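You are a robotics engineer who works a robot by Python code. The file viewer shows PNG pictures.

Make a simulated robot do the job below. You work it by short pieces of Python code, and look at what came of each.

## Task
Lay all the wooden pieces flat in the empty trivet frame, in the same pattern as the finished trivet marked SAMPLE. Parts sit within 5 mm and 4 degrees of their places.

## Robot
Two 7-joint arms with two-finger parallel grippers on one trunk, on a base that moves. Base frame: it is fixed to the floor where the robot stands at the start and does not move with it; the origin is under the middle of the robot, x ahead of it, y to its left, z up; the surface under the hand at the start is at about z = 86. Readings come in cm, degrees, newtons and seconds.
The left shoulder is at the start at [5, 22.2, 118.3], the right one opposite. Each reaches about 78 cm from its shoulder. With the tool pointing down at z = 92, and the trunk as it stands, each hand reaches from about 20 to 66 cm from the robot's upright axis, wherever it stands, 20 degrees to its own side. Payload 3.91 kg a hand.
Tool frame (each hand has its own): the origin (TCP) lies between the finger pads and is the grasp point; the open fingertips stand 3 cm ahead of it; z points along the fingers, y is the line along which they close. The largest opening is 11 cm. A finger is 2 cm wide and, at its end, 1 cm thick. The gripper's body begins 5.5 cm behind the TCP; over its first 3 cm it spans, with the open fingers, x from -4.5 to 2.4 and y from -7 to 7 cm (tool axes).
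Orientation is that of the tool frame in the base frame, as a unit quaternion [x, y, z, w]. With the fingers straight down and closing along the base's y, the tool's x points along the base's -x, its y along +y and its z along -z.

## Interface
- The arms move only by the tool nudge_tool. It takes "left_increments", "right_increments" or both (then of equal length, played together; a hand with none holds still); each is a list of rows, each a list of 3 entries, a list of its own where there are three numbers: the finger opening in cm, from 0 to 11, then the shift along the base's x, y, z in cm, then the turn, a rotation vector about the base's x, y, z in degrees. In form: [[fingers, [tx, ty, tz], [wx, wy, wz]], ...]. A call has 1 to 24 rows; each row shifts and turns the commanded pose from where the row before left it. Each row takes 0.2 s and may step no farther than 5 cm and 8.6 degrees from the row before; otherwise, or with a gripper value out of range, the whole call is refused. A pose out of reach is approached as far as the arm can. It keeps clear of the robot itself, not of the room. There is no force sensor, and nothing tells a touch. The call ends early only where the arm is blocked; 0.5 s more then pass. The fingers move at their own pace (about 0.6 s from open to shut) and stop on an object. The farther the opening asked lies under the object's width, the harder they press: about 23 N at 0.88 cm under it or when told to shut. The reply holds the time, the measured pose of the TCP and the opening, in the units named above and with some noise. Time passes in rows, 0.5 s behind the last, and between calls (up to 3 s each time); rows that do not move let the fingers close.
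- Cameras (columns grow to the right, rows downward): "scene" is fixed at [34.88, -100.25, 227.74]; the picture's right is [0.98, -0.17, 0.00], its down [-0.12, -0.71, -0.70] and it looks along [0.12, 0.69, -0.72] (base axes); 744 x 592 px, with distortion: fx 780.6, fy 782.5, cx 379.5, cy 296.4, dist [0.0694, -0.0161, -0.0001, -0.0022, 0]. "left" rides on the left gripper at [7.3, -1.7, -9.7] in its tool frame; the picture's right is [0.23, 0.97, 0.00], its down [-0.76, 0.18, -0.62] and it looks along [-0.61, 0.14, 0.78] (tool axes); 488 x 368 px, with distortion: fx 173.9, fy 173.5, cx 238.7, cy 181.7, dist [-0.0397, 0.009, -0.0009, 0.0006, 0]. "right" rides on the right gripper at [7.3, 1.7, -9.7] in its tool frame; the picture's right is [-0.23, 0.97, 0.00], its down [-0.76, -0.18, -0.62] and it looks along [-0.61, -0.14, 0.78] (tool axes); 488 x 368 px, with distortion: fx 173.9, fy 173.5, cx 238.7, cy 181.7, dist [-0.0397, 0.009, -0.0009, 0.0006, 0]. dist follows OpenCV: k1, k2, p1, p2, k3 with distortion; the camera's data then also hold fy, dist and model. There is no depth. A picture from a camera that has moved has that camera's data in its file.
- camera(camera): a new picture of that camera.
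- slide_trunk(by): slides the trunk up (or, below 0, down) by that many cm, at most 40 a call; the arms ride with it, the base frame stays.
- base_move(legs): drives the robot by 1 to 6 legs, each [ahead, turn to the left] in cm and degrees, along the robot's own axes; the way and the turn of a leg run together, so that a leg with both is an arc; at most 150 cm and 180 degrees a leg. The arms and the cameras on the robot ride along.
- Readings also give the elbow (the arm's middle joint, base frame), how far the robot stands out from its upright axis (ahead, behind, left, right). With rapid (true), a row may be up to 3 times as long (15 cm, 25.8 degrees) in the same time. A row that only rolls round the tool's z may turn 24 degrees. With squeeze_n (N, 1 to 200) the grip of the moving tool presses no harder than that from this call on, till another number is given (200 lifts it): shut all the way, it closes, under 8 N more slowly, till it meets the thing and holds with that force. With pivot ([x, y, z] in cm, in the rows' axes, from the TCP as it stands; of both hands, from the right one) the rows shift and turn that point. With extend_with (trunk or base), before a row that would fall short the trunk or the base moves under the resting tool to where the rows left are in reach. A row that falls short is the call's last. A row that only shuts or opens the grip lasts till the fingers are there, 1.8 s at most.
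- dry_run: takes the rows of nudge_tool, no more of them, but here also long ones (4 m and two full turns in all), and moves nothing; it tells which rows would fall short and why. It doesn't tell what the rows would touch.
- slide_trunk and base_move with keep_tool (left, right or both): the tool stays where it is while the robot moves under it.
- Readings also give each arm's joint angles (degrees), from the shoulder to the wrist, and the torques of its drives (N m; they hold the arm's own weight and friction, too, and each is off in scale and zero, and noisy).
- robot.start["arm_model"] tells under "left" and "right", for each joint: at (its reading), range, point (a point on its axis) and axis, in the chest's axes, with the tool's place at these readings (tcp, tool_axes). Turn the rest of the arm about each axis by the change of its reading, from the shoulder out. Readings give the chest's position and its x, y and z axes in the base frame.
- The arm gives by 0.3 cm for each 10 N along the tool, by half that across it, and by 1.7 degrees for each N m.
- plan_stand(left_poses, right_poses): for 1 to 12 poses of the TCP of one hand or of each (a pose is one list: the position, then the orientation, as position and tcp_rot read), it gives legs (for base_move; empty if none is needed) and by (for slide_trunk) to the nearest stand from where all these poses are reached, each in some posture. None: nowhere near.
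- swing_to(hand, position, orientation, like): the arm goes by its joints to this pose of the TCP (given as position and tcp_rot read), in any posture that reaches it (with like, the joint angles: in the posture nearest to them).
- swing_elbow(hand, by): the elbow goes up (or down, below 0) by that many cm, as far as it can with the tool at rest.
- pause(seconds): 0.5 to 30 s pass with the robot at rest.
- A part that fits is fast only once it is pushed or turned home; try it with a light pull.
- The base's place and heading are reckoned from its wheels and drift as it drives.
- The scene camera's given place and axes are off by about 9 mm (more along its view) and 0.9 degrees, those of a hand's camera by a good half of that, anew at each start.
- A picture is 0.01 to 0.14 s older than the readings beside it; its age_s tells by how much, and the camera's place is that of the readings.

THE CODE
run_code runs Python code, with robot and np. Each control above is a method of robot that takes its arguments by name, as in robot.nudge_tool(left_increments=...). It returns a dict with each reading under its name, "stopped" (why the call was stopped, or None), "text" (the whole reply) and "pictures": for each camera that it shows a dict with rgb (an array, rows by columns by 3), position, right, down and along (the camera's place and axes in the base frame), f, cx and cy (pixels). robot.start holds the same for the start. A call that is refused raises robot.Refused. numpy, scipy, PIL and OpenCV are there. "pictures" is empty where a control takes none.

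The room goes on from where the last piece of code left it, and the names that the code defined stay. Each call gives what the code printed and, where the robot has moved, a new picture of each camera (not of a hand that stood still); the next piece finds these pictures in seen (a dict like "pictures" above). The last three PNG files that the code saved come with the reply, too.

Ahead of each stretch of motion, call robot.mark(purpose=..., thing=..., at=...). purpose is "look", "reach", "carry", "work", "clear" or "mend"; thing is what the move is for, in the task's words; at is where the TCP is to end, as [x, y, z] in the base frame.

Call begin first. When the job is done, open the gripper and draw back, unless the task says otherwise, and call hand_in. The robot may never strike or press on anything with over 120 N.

Request:
begin()

```text
The code runs in /workdir/runs/start0.
clock: 0.0
left_position: [26.11, 30.85, 112.87]
left_tcp_rot: [-0.001, 1.0, 0.001, 0.001]
left_width: 11.02
left_joint angles: [4.2, 103.5, 23.5, 134.2, -60.7, 99.4, -130.9]
left_joint torques: [4.22, 8.47, 3.54, -2.92, 0.01, 0.06, -0.06]
left_elbow: [5.92, 50.82, 125.94]
right_position: [34.12, 1.27, 116.63]
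right_tcp_rot: [0.0, 1.0, 0.001, 0.0]
right_width: 10.99
right_joint angles: [102.6, 10.5, -70.0, 98.7, -73.4, 109.5, -86.6]
right_joint torques: [10.85, 0.43, 5.76, -0.45, -0.1, 0.22, 0.12]
right_elbow: [33.54, -25.95, 125.5]
trunk travel left (down, up): [-42.5, 5.7]
robot x, y, heading: [0.14, 0.07, 0.1]
stands out: [40.2, 29.3, 57.9, 31.5]
chest position: [-0.08, 0.15, 118.19]
chest axes: [[1.0, 0.0, 0.0], [0.0, 1.0, 0.0], [0.0, 0.0, 1.0]]
at 0 s; pictures: scene, right, left
```

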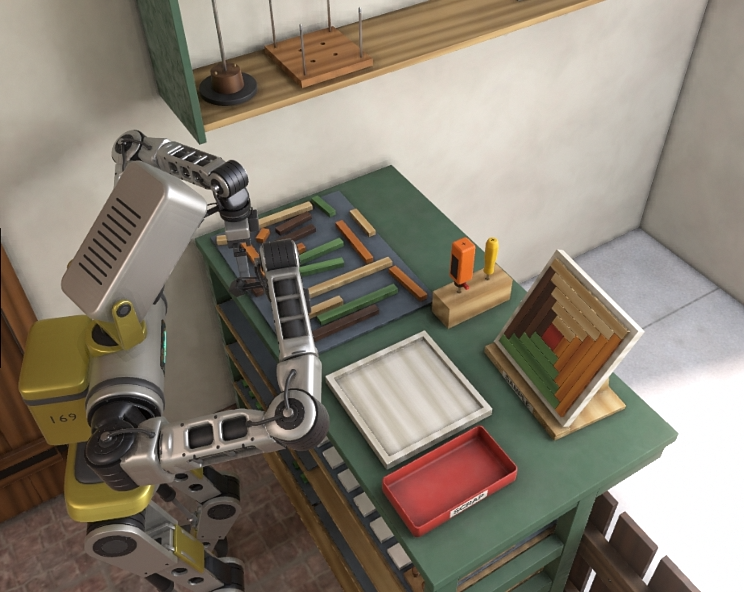

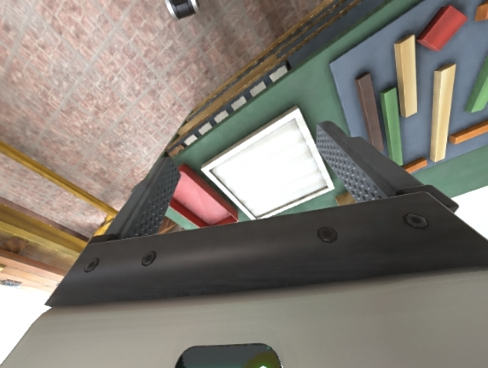

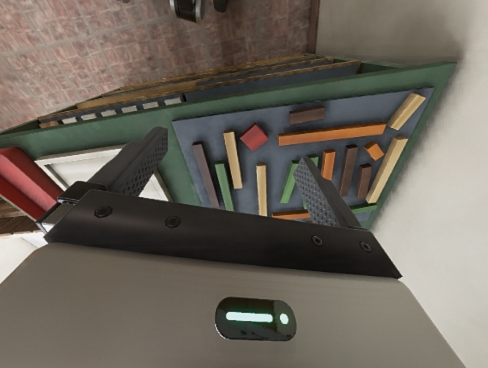

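```python
import cv2, json
from PIL import Image
S=robot.start
print(S.keys())
for k,v in S['pictures'].items():
    print(k,{a:b for a,b in v.items() if a!='rgb'})
print(S['arm_model'])
def save(name,rgb,box=None,s=1):
    im=Image.fromarray(rgb)
    if box: im=im.crop(box)
    im=im.resize((int(im.width*s),int(im.height*s)),Image.BICUBIC)
    im.save(name)
sc=S['pictures']['scene']
save('a.png',sc['rgb'],(470,230,670,450),5)
save('b.png',sc['rgb'],(190,160,470,380),4.5)
save('c.png',S['pictures']['left']['rgb'],(150,50,470,240),4)
```

```text
dict_keys(['stopped', 'text', 'clock', 'left_position', 'left_tcp_rot', 'left_width', 'left_joint angles', 'left_joint torques', 'left_elbow', 'right_position', 'right_tcp_rot', 'right_width', 'right_joint angles', 'right_joint torques', 'right_elbow', 'trunk travel left (down, up)', 'robot x, y, heading', 'stands out', 'chest position', 'chest axes', 'pictures', 'arm_model'])
scene {'position': array([  34.88, -100.25,  227.74]), 'right': array([ 0.9849, -0.1731,  0.    ]), 'down': array([-0.124 , -0.7057, -0.6976]), 'along': array([ 0.1208,  0.6871, -0.7165]), 'f': 780.6, 'cx': 379.5, 'cy': 296.4, 'fy': 782.5, 'dist': array([ 0.0694, -0.0161, -0.0001, -0.0022,  0.    ]), 'model': 'radial', 'age_s': 0.106}
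right {'position': array([ 26.74,   2.71, 126.3 ]), 'right': array([0.2286, 0.9735, 0.0017]), 'down': array([ 0.7613, -0.18  ,  0.6228]), 'along': array([ 0.6066, -0.1411, -0.7824]), 'f': 173.9, 'cx': 238.7, 'cy': 181.7, 'fy': 173.5, 'dist': array([-0.0397,  0.009 , -0.0009,  0.0006,  0.    ]), 'model': 'radial', 'age_s': 0.083}
left {'position': array([ 18.7 ,  29.01, 122.47]), 'right': array([-0.2291,  0.9734, -0.0013]), 'down': array([0.7603, 0.1797, 0.6243]), 'along': array([ 0.6079,  0.142 , -0.7813]), 'f': 173.9, 'cx': 238.7, 'cy': 181.7, 'fy': 173.5, 'dist': array([-0.0397,  0.009 , -0.0009,  0.0006,  0.    ]), 'model': 'radial', 'age_s': 0.09}
{'left': {'at': [4.18, 103.46, 23.5, 134.25, -60.72, 99.35, -130.86], 'range': [[-66.0, 170.0], [-23.0, 147.0], [-147.0, 147.0], [2.0, 144.0], [-164.0, 164.0], [-115.0, 115.0], [-172.0, 172.0]], 'point': [[5.0, 15.78, 0.0], [5.0, 22.22, 0.0], [4.85, 30.91, 2.07], [6.27, 50.98, 7.82], [13.44, 45.38, 10.28], [26.11, 30.79, 13.47], [26.11, 30.79, 7.97]], 'axis': [[0.0, -1.0, 0.0], [0.9973, 0.0, 0.073], [0.017, -0.9725, -0.2321], [0.4627, 0.2135, -0.8604], [-0.6468, 0.7451, -0.163], [0.7551, 0.6556, 0.0003], [-0.0005, 0.0001, 1.0]], 'slides': [False, False, False, False, False, False, False], 'tcp': [26.12, 30.78, -5.53], 'tool_axes': [[-1.0, -0.0018, -0.0005], [-0.0018, 1.0, -0.0001], [0.0005, -0.0001, -1.0]]}, 'right': {'at': [102.59, 10.49, -69.96, 98.74, -73.44, 109.51, -86.56], 'range': [[-66.0, 170.0], [-23.0, 147.0], [-147.0, 147.0], [2.0, 144.0], [-164.0, 164.0], [-115.0, 115.0], [-172.0, 172.0]], 'point': [[5.0, -15.78, 0.0], [5.0, -22.22, 0.0], [13.57, -23.85, 1.91], [33.74, -25.79, 7.12], [35.16, -17.2, 10.74], [34.09, 1.22, 17.3], [34.09, 1.22, 11.8]], 'axis': [[0.0, -1.0, 0.0], [0.218, 0.0, -0.976], [0.9596, -0.182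, 0.2143], [-0.2657, -0.3369, 0.9033], [-0.0547, 0.9407, 0.3348], [-0.9983, -0.0581, 0.0002], [-0.0003, 0.0009, -1.0]], 'slides': [False, False, False, False, False, False, False], 'tcp': [34.09, 1.24, -1.7], 'tool_axes': [[-1.0, 0.0019, 0.0003], [0.0019, 1.0, 0.0009], [-0.0003, 0.0009, -1.0]]}}
at 0 s; pictures: a.png, b.png, c.png
```

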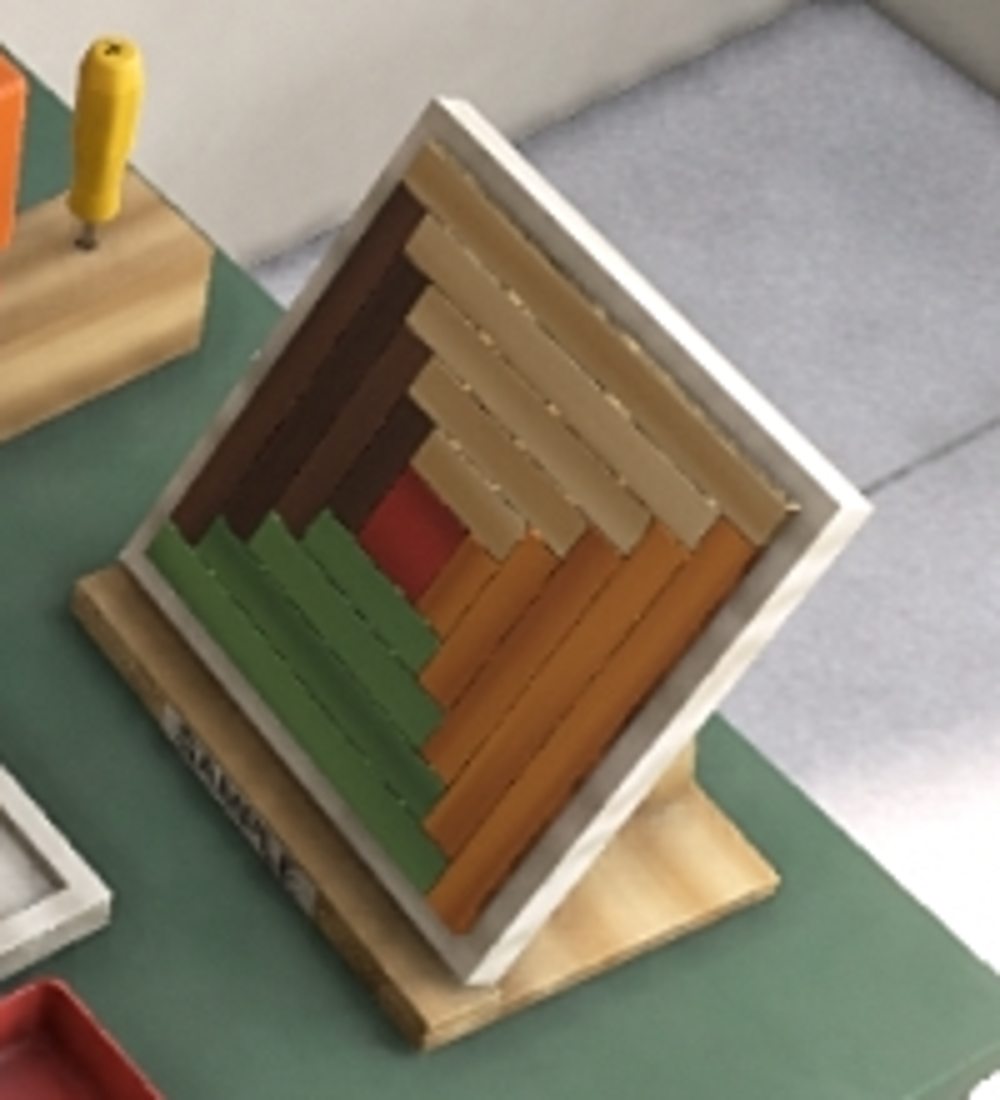

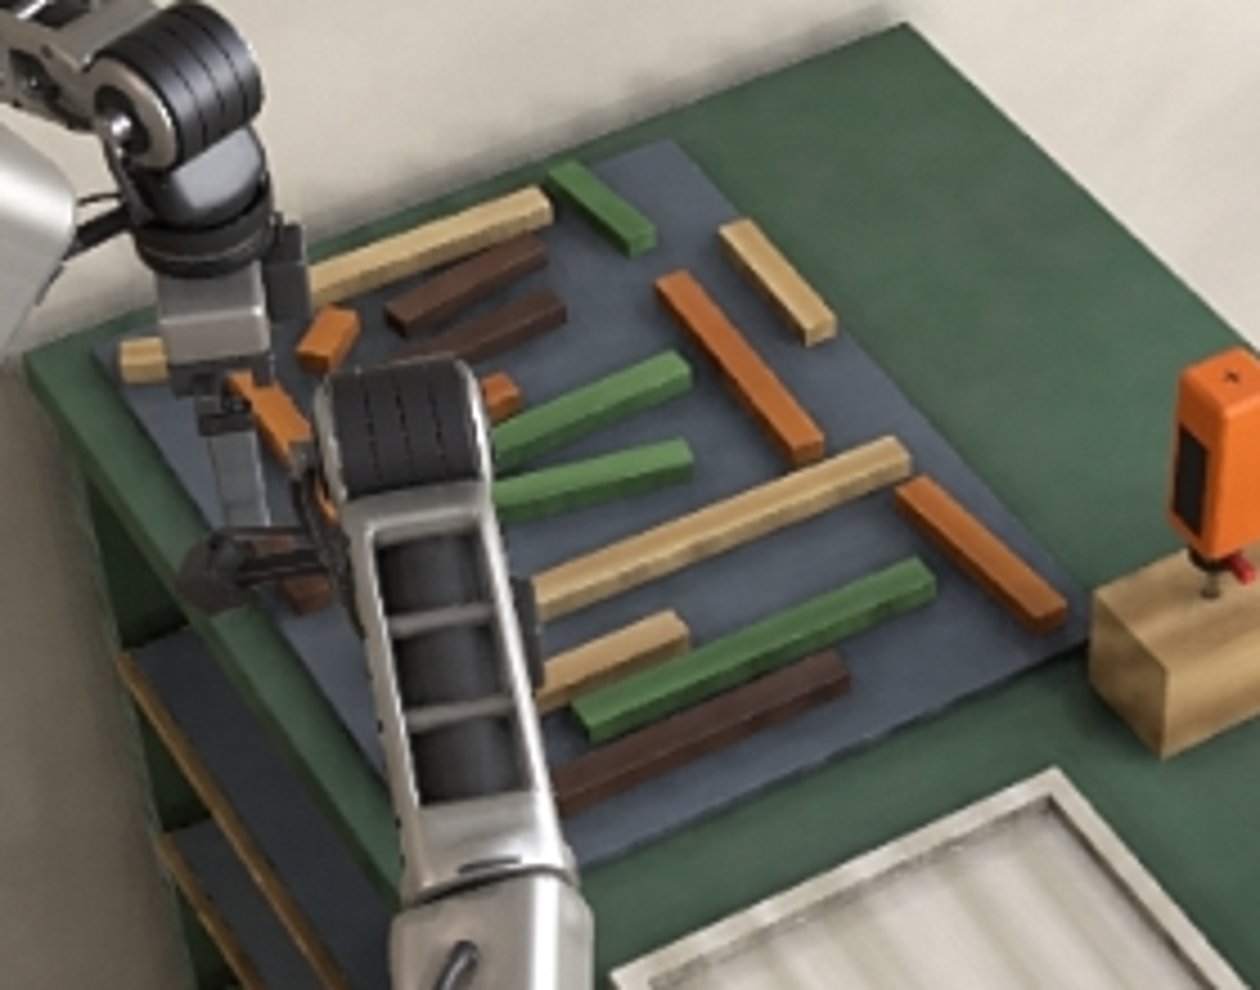

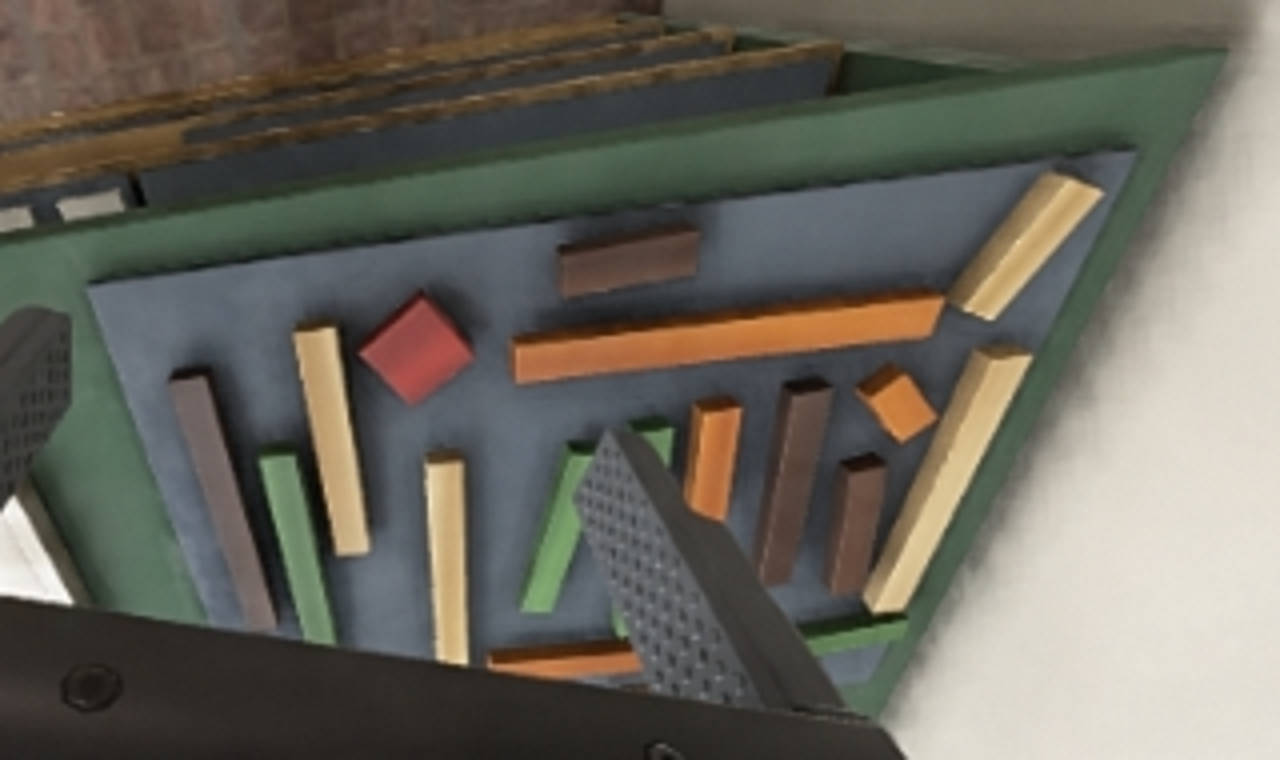

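```python
from scipy.spatial.transform import Rotation as Rot
from scipy.optimize import least_squares
def camR(c): return np.array([c['right'],c['down'],c['along']],float)
def Kof(c): return np.array([[c['f'],0,c['cx']],[0,c.get('fy',c['f']),c['cy']],[0,0,1.]])
def proj(c,P):
    P=np.asarray(P,float); sh=P.shape[:-1]
    Q=(P.reshape(-1,3)-c['position'])@camR(c).T
    x=Q[:,0]/Q[:,2]; y=Q[:,1]/Q[:,2]
    k1,k2,p1,p2,k3=c['dist']; r2=x*x+y*y
    d=1+k1*r2+k2*r2*r2+k3*r2**3
    xd=x*d+2*p1*x*y+p2*(r2+2*x*x); yd=y*d+p1*(r2+2*y*y)+2*p2*x*y
    u=c['f']*xd+c['cx']; v=c['fy']*yd+c['cy']
    u[Q[:,2]<=0]=-1e4
    return np.stack([u,v],-1).reshape(sh+(2,))
def ray(c,uv):
    uv=np.asarray(uv,float).reshape(-1,1,2)
    n=cv2.undistortPointsIter(uv,Kof(c),np.array(c['dist'],float),None,None,(3,50,1e-9)).reshape(-1,2)
    d=np.c_[n,np.ones(len(n))]@camR(c)
    return d/np.linalg.norm(d,axis=1,keepdims=True)
def back(c,uv,z):
    d=ray(c,uv); t=(z-c['position'][2])/d[:,2]
    return c['position']+d*t[:,None]
def ortho(c,x0,x1,y0,y1,z,s=10,grid=5,name=None):
    # image: up = +x, left = +y
    xs=x1-(np.arange(int((x1-x0)*s))+.5)/s; ys=y1-(np.arange(int((y1-y0)*s))+.5)/s
    X,Y=np.meshgrid(xs,ys,indexing='ij')
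    uv=proj(c,np.stack([X,Y,np.full_like(X,z)],-1)).astype(np.float32)
    im=cv2.remap(c['rgb'],uv[...,0],uv[...,1],cv2.INTER_CUBIC)
    if grid:
        for x in np.arange(np.ceil(x0/grid)*grid,x1,grid):
            r=int((x1-x)*s); cv2.line(im,(0,r),(12,r),(255,255,0),1); cv2.putText(im,'%g'%x,(14,r+4),0,.4,(255,255,0),1)
            for y in np.arange(np.ceil(y0/grid)*grid,y1,grid):
                cv2.circle(im,(int((y1-y)*s),r),1,(0,255,255),-1)
        for y in np.arange(np.ceil(y0/grid)*grid,y1,grid):
            q=int((y1-y)*s); cv2.line(im,(q,0),(q,12),(255,255,0),1); cv2.putText(im,'%g'%y,(q-8,24),0,.4,(255,255,0),1)
    if name: Image.fromarray(im).save(name)
    return im
P0=S['pictures']
for n,k in zip('abc',['scene','left','right']):
    ortho(P0[k],10,100,-65,65,87,s=9,name=n+'.png')
```

```text
at 0 s; pictures: a.png, b.png, c.png
```

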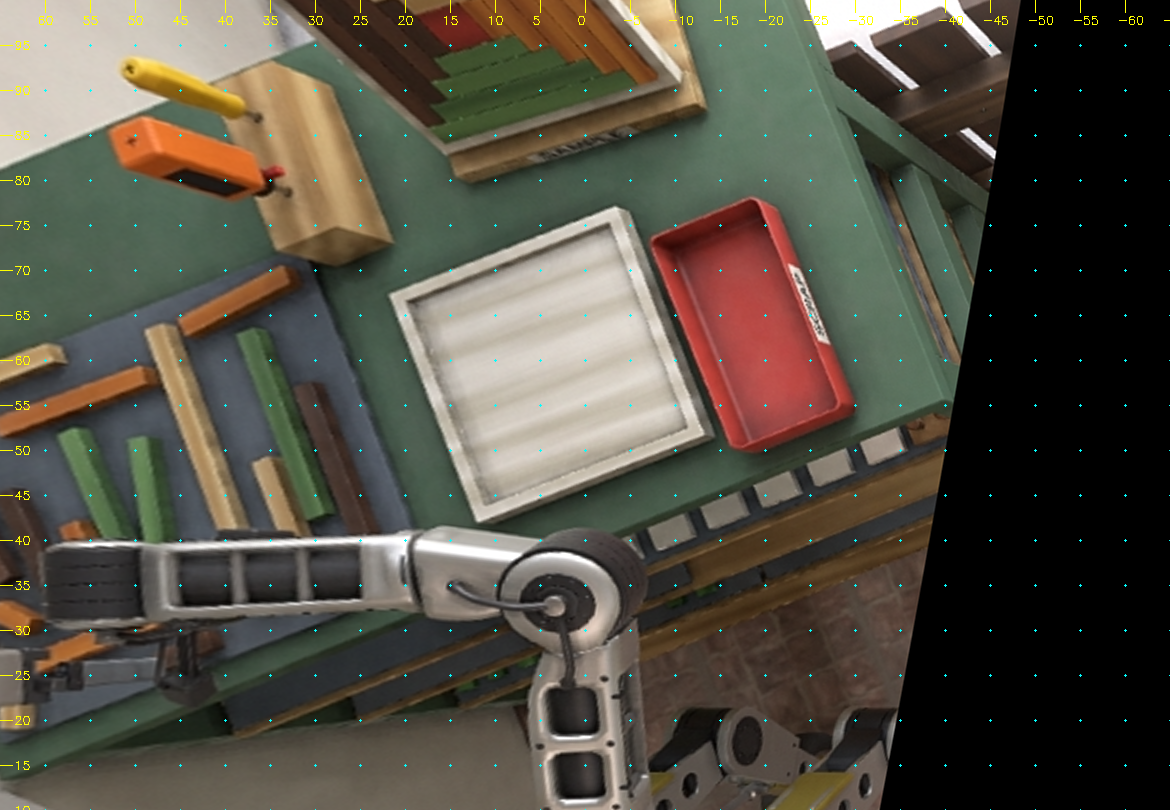

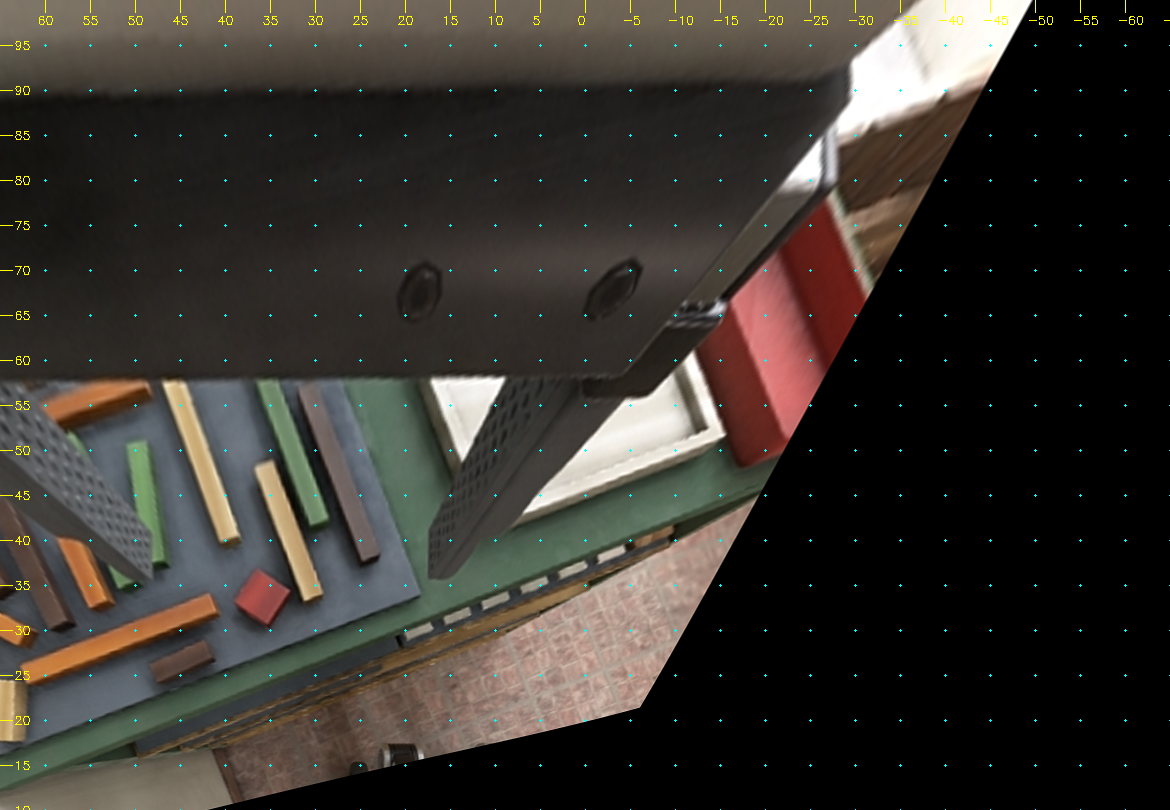

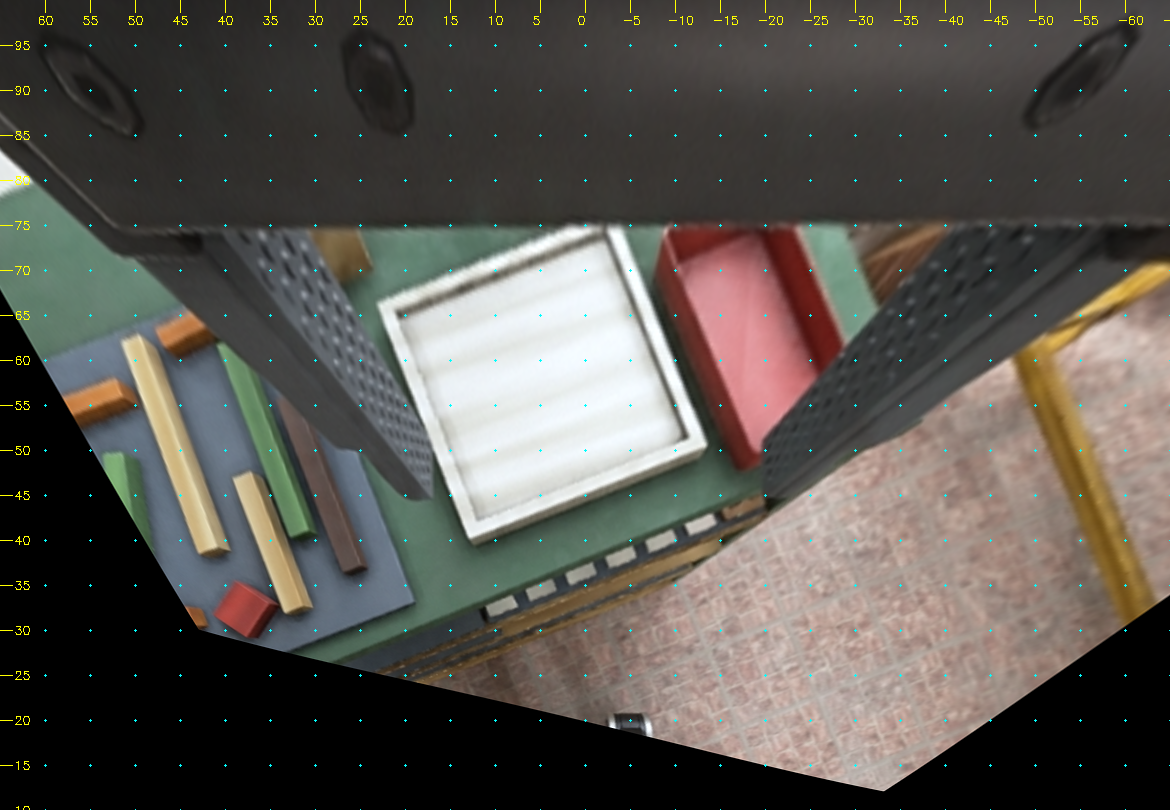

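```python
def shot(cam,n=4):
    rs=[robot.camera(camera=cam) for i in range(n)]
    ps=[r['pictures'][cam] for r in rs]
    c=dict(ps[0]); 
    c['f32']=np.mean([p['rgb'].astype(np.float32) for p in ps],0)
    c['rgb']=np.clip(c['f32']+.5,0,255).astype(np.uint8)
    for k in ['position','right','down','along']: c[k]=np.mean([p[k] for p in ps],0)
    c['cam']=cam; c['rs']=[{k:v for k,v in r.items() if k not in('pictures',)} for r in rs]
    c['all']=[{k:p[k] for k in ['position','right','down','along']} for p in ps]
    return c
sc0=shot('scene',8); l0=shot('left',6); r0=shot('right',6)
print(l0['rs'][0]['text'])
for a in l0['all']: print(a)
for r in l0['rs']: print(r.get('left_position'),r.get('left_tcp_rot'),r.get('left_joint angles'))
src=np.array([[437,97],[843,512],[470,980],[122,555]])/5+[470,230]-.5
H=cv2.getPerspectiveTransform(np.float32([[50,50],[950,50],[950,950],[50,950]]),np.float32(src))
im=cv2.warpPerspective(sc0['rgb'],H,(1000,1000),flags=cv2.INTER_CUBIC|cv2.WARP_INVERSE_MAP)
Image.fromarray(im).save('a.png')
save('b.png',sc0['rgb'],(315,320,505,480),6)
save('c.png',r0['rgb'],(190,0,488,230),4.5)
```

```text
taken
{'position': array([ 18.7 ,  29.01, 122.47]), 'right': array([-0.2291,  0.9734, -0.0013]), 'down': array([0.7603, 0.1797, 0.6243]), 'along': array([ 0.6079,  0.142 , -0.7813])}
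{'position': array([ 18.7 ,  29.01, 122.47]), 'right': array([-0.2291,  0.9734, -0.0013]), 'down': array([0.7603, 0.1797, 0.6243]), 'along': array([ 0.6079,  0.142 , -0.7813])}
{'position': array([ 18.7 ,  29.01, 122.47]), 'right': array([-0.2291,  0.9734, -0.0013]), 'down': array([0.7603, 0.1797, 0.6243]), 'along': array([ 0.6079,  0.142 , -0.7813])}
{'position': array([ 18.7 ,  29.01, 122.47]), 'right': array([-0.2291,  0.9734, -0.0013]), 'down': array([0.7603, 0.1797, 0.6243]), 'along': array([ 0.6079,  0.142 , -0.7813])}
{'position': array([ 18.7 ,  29.01, 122.47]), 'right': array([-0.2291,  0.9734, -0.0013]), 'down': array([0.7603, 0.1797, 0.6243]), 'along': array([ 0.6079,  0.142 , -0.7813])}
{'position': array([ 18.7 ,  29.01, 122.47]), 'right': array([-0.2291,  0.9734, -0.0013]), 'down': array([0.7603, 0.1797, 0.6243]), 'along': array([ 0.6079,  0.142 , -0.7813])}
None None None
None None None
None None None
None None None
None None None
None None None
at 0 s; pictures: a.png, b.png, c.png
```

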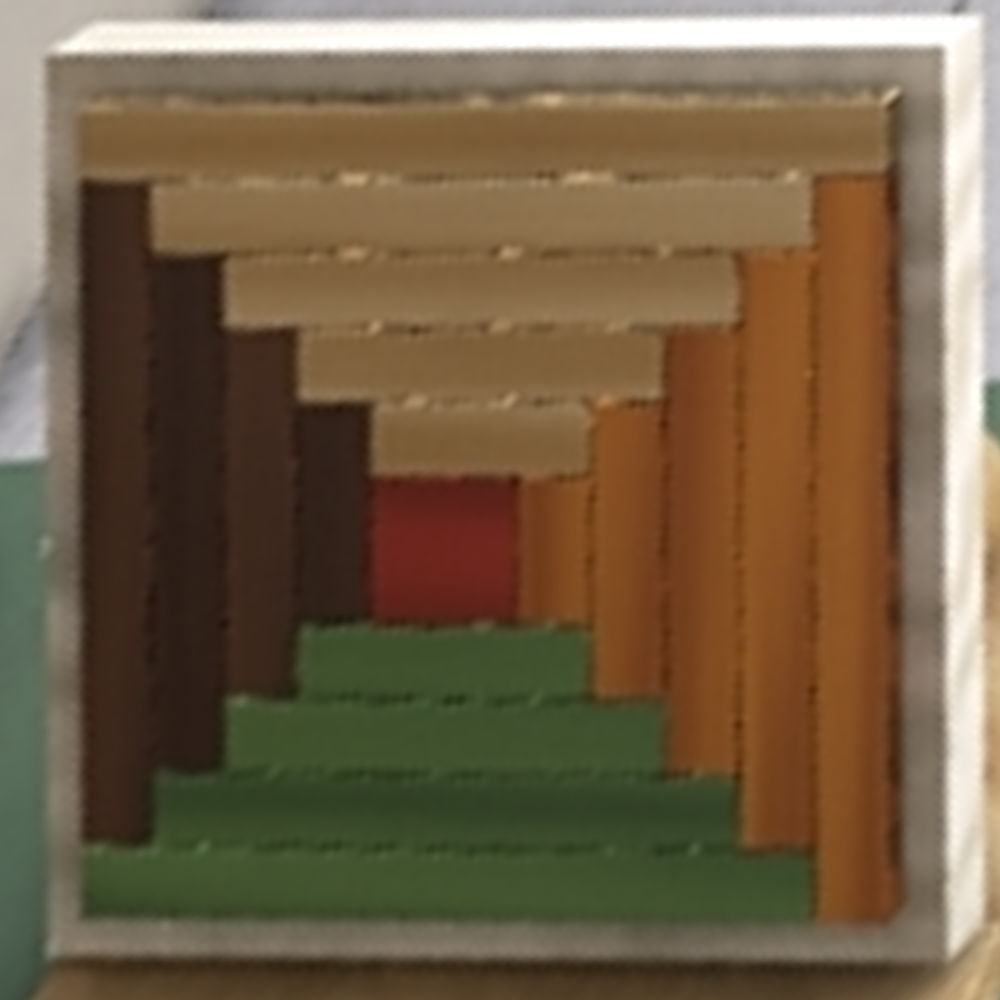

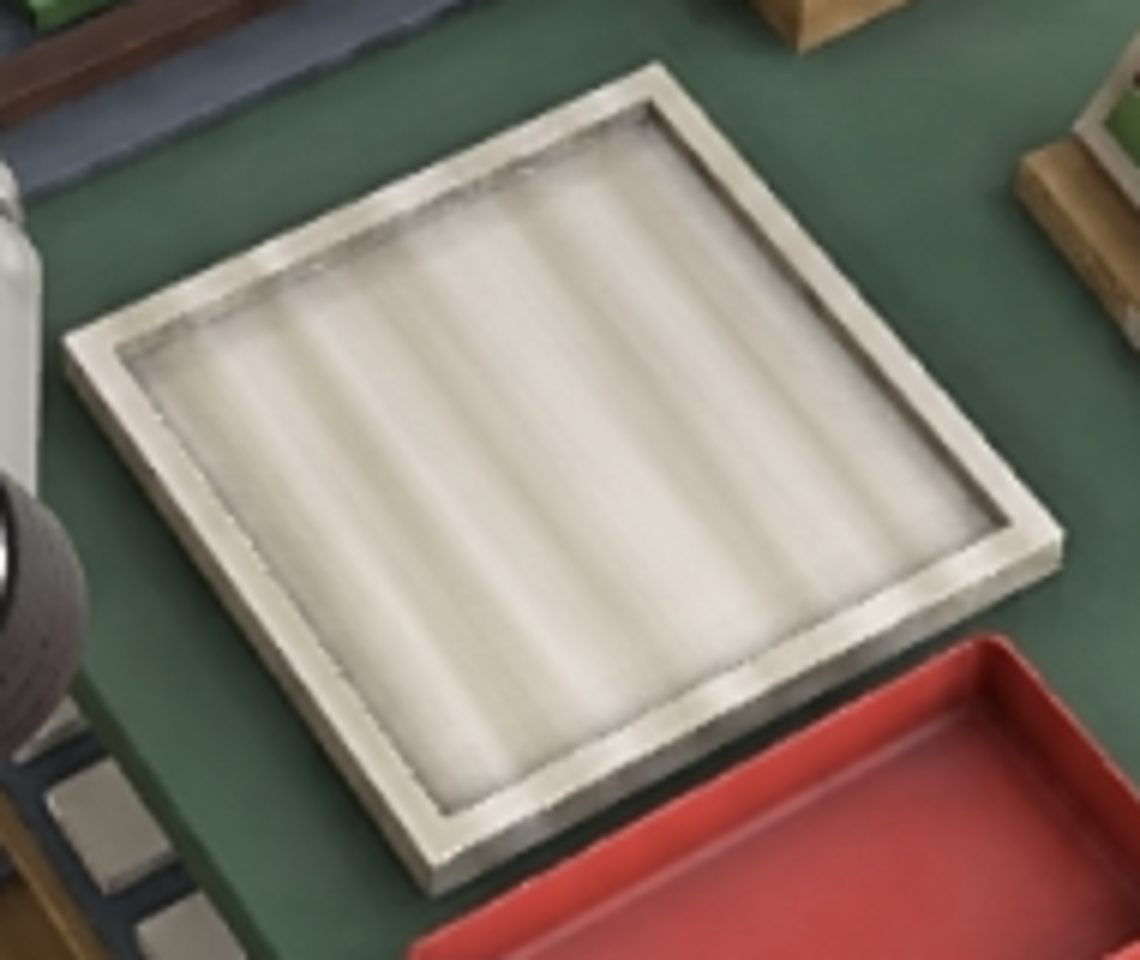

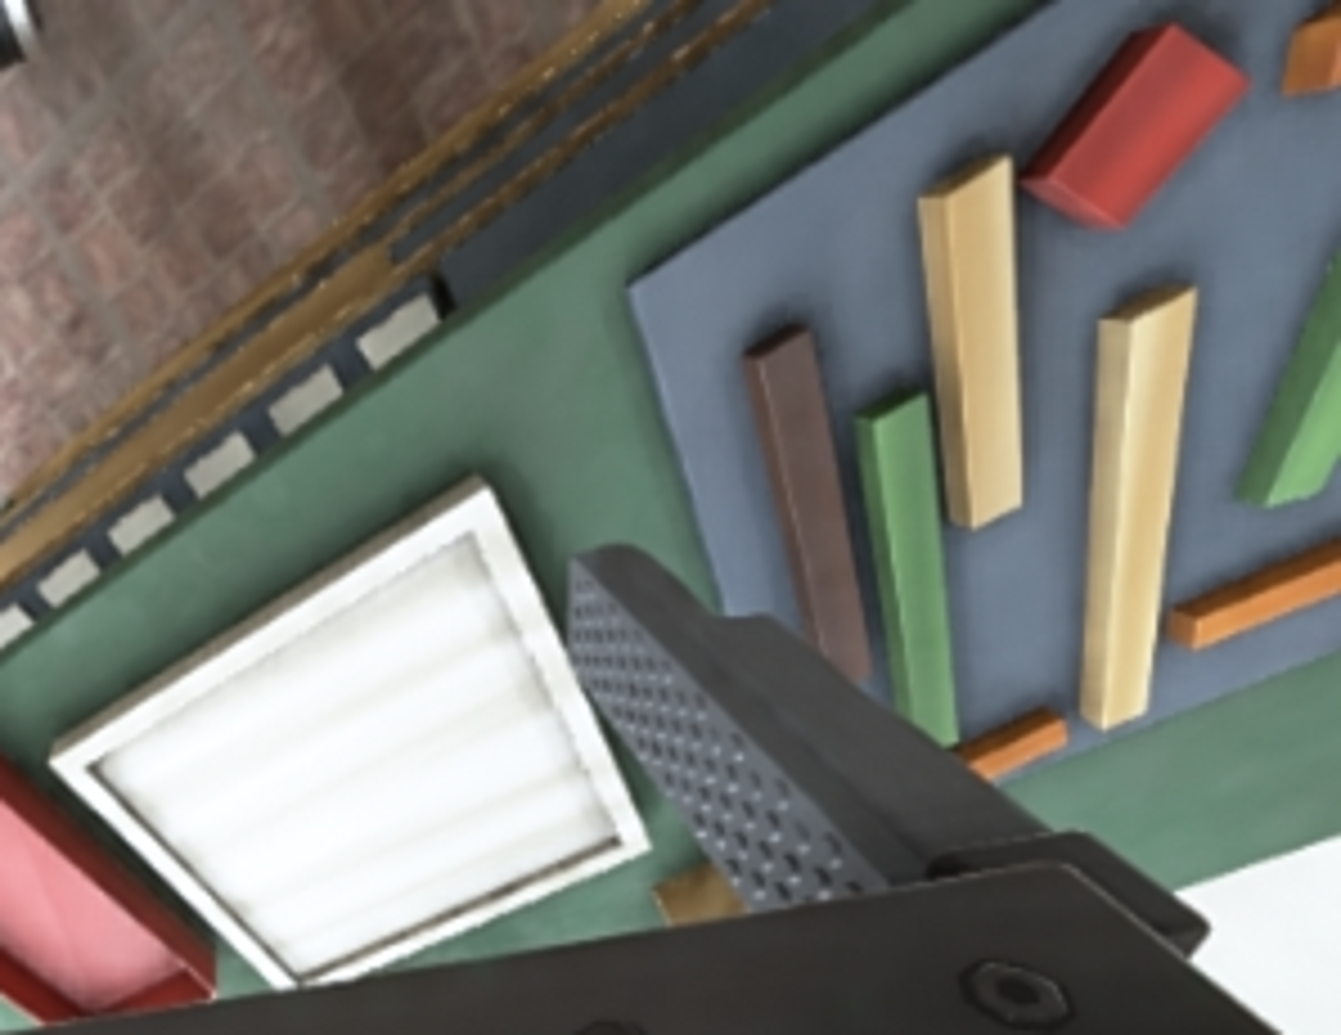

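```python
ortho(sc0,10,80,12,92,88,s=14,name='a.png')
ortho(l0,10,80,12,92,88,s=14,name='b.png')
save('c.png',l0['rgb'],(260,70,460,230),6)
```

```text
at 0 s; pictures: a.png, b.png, c.png
```

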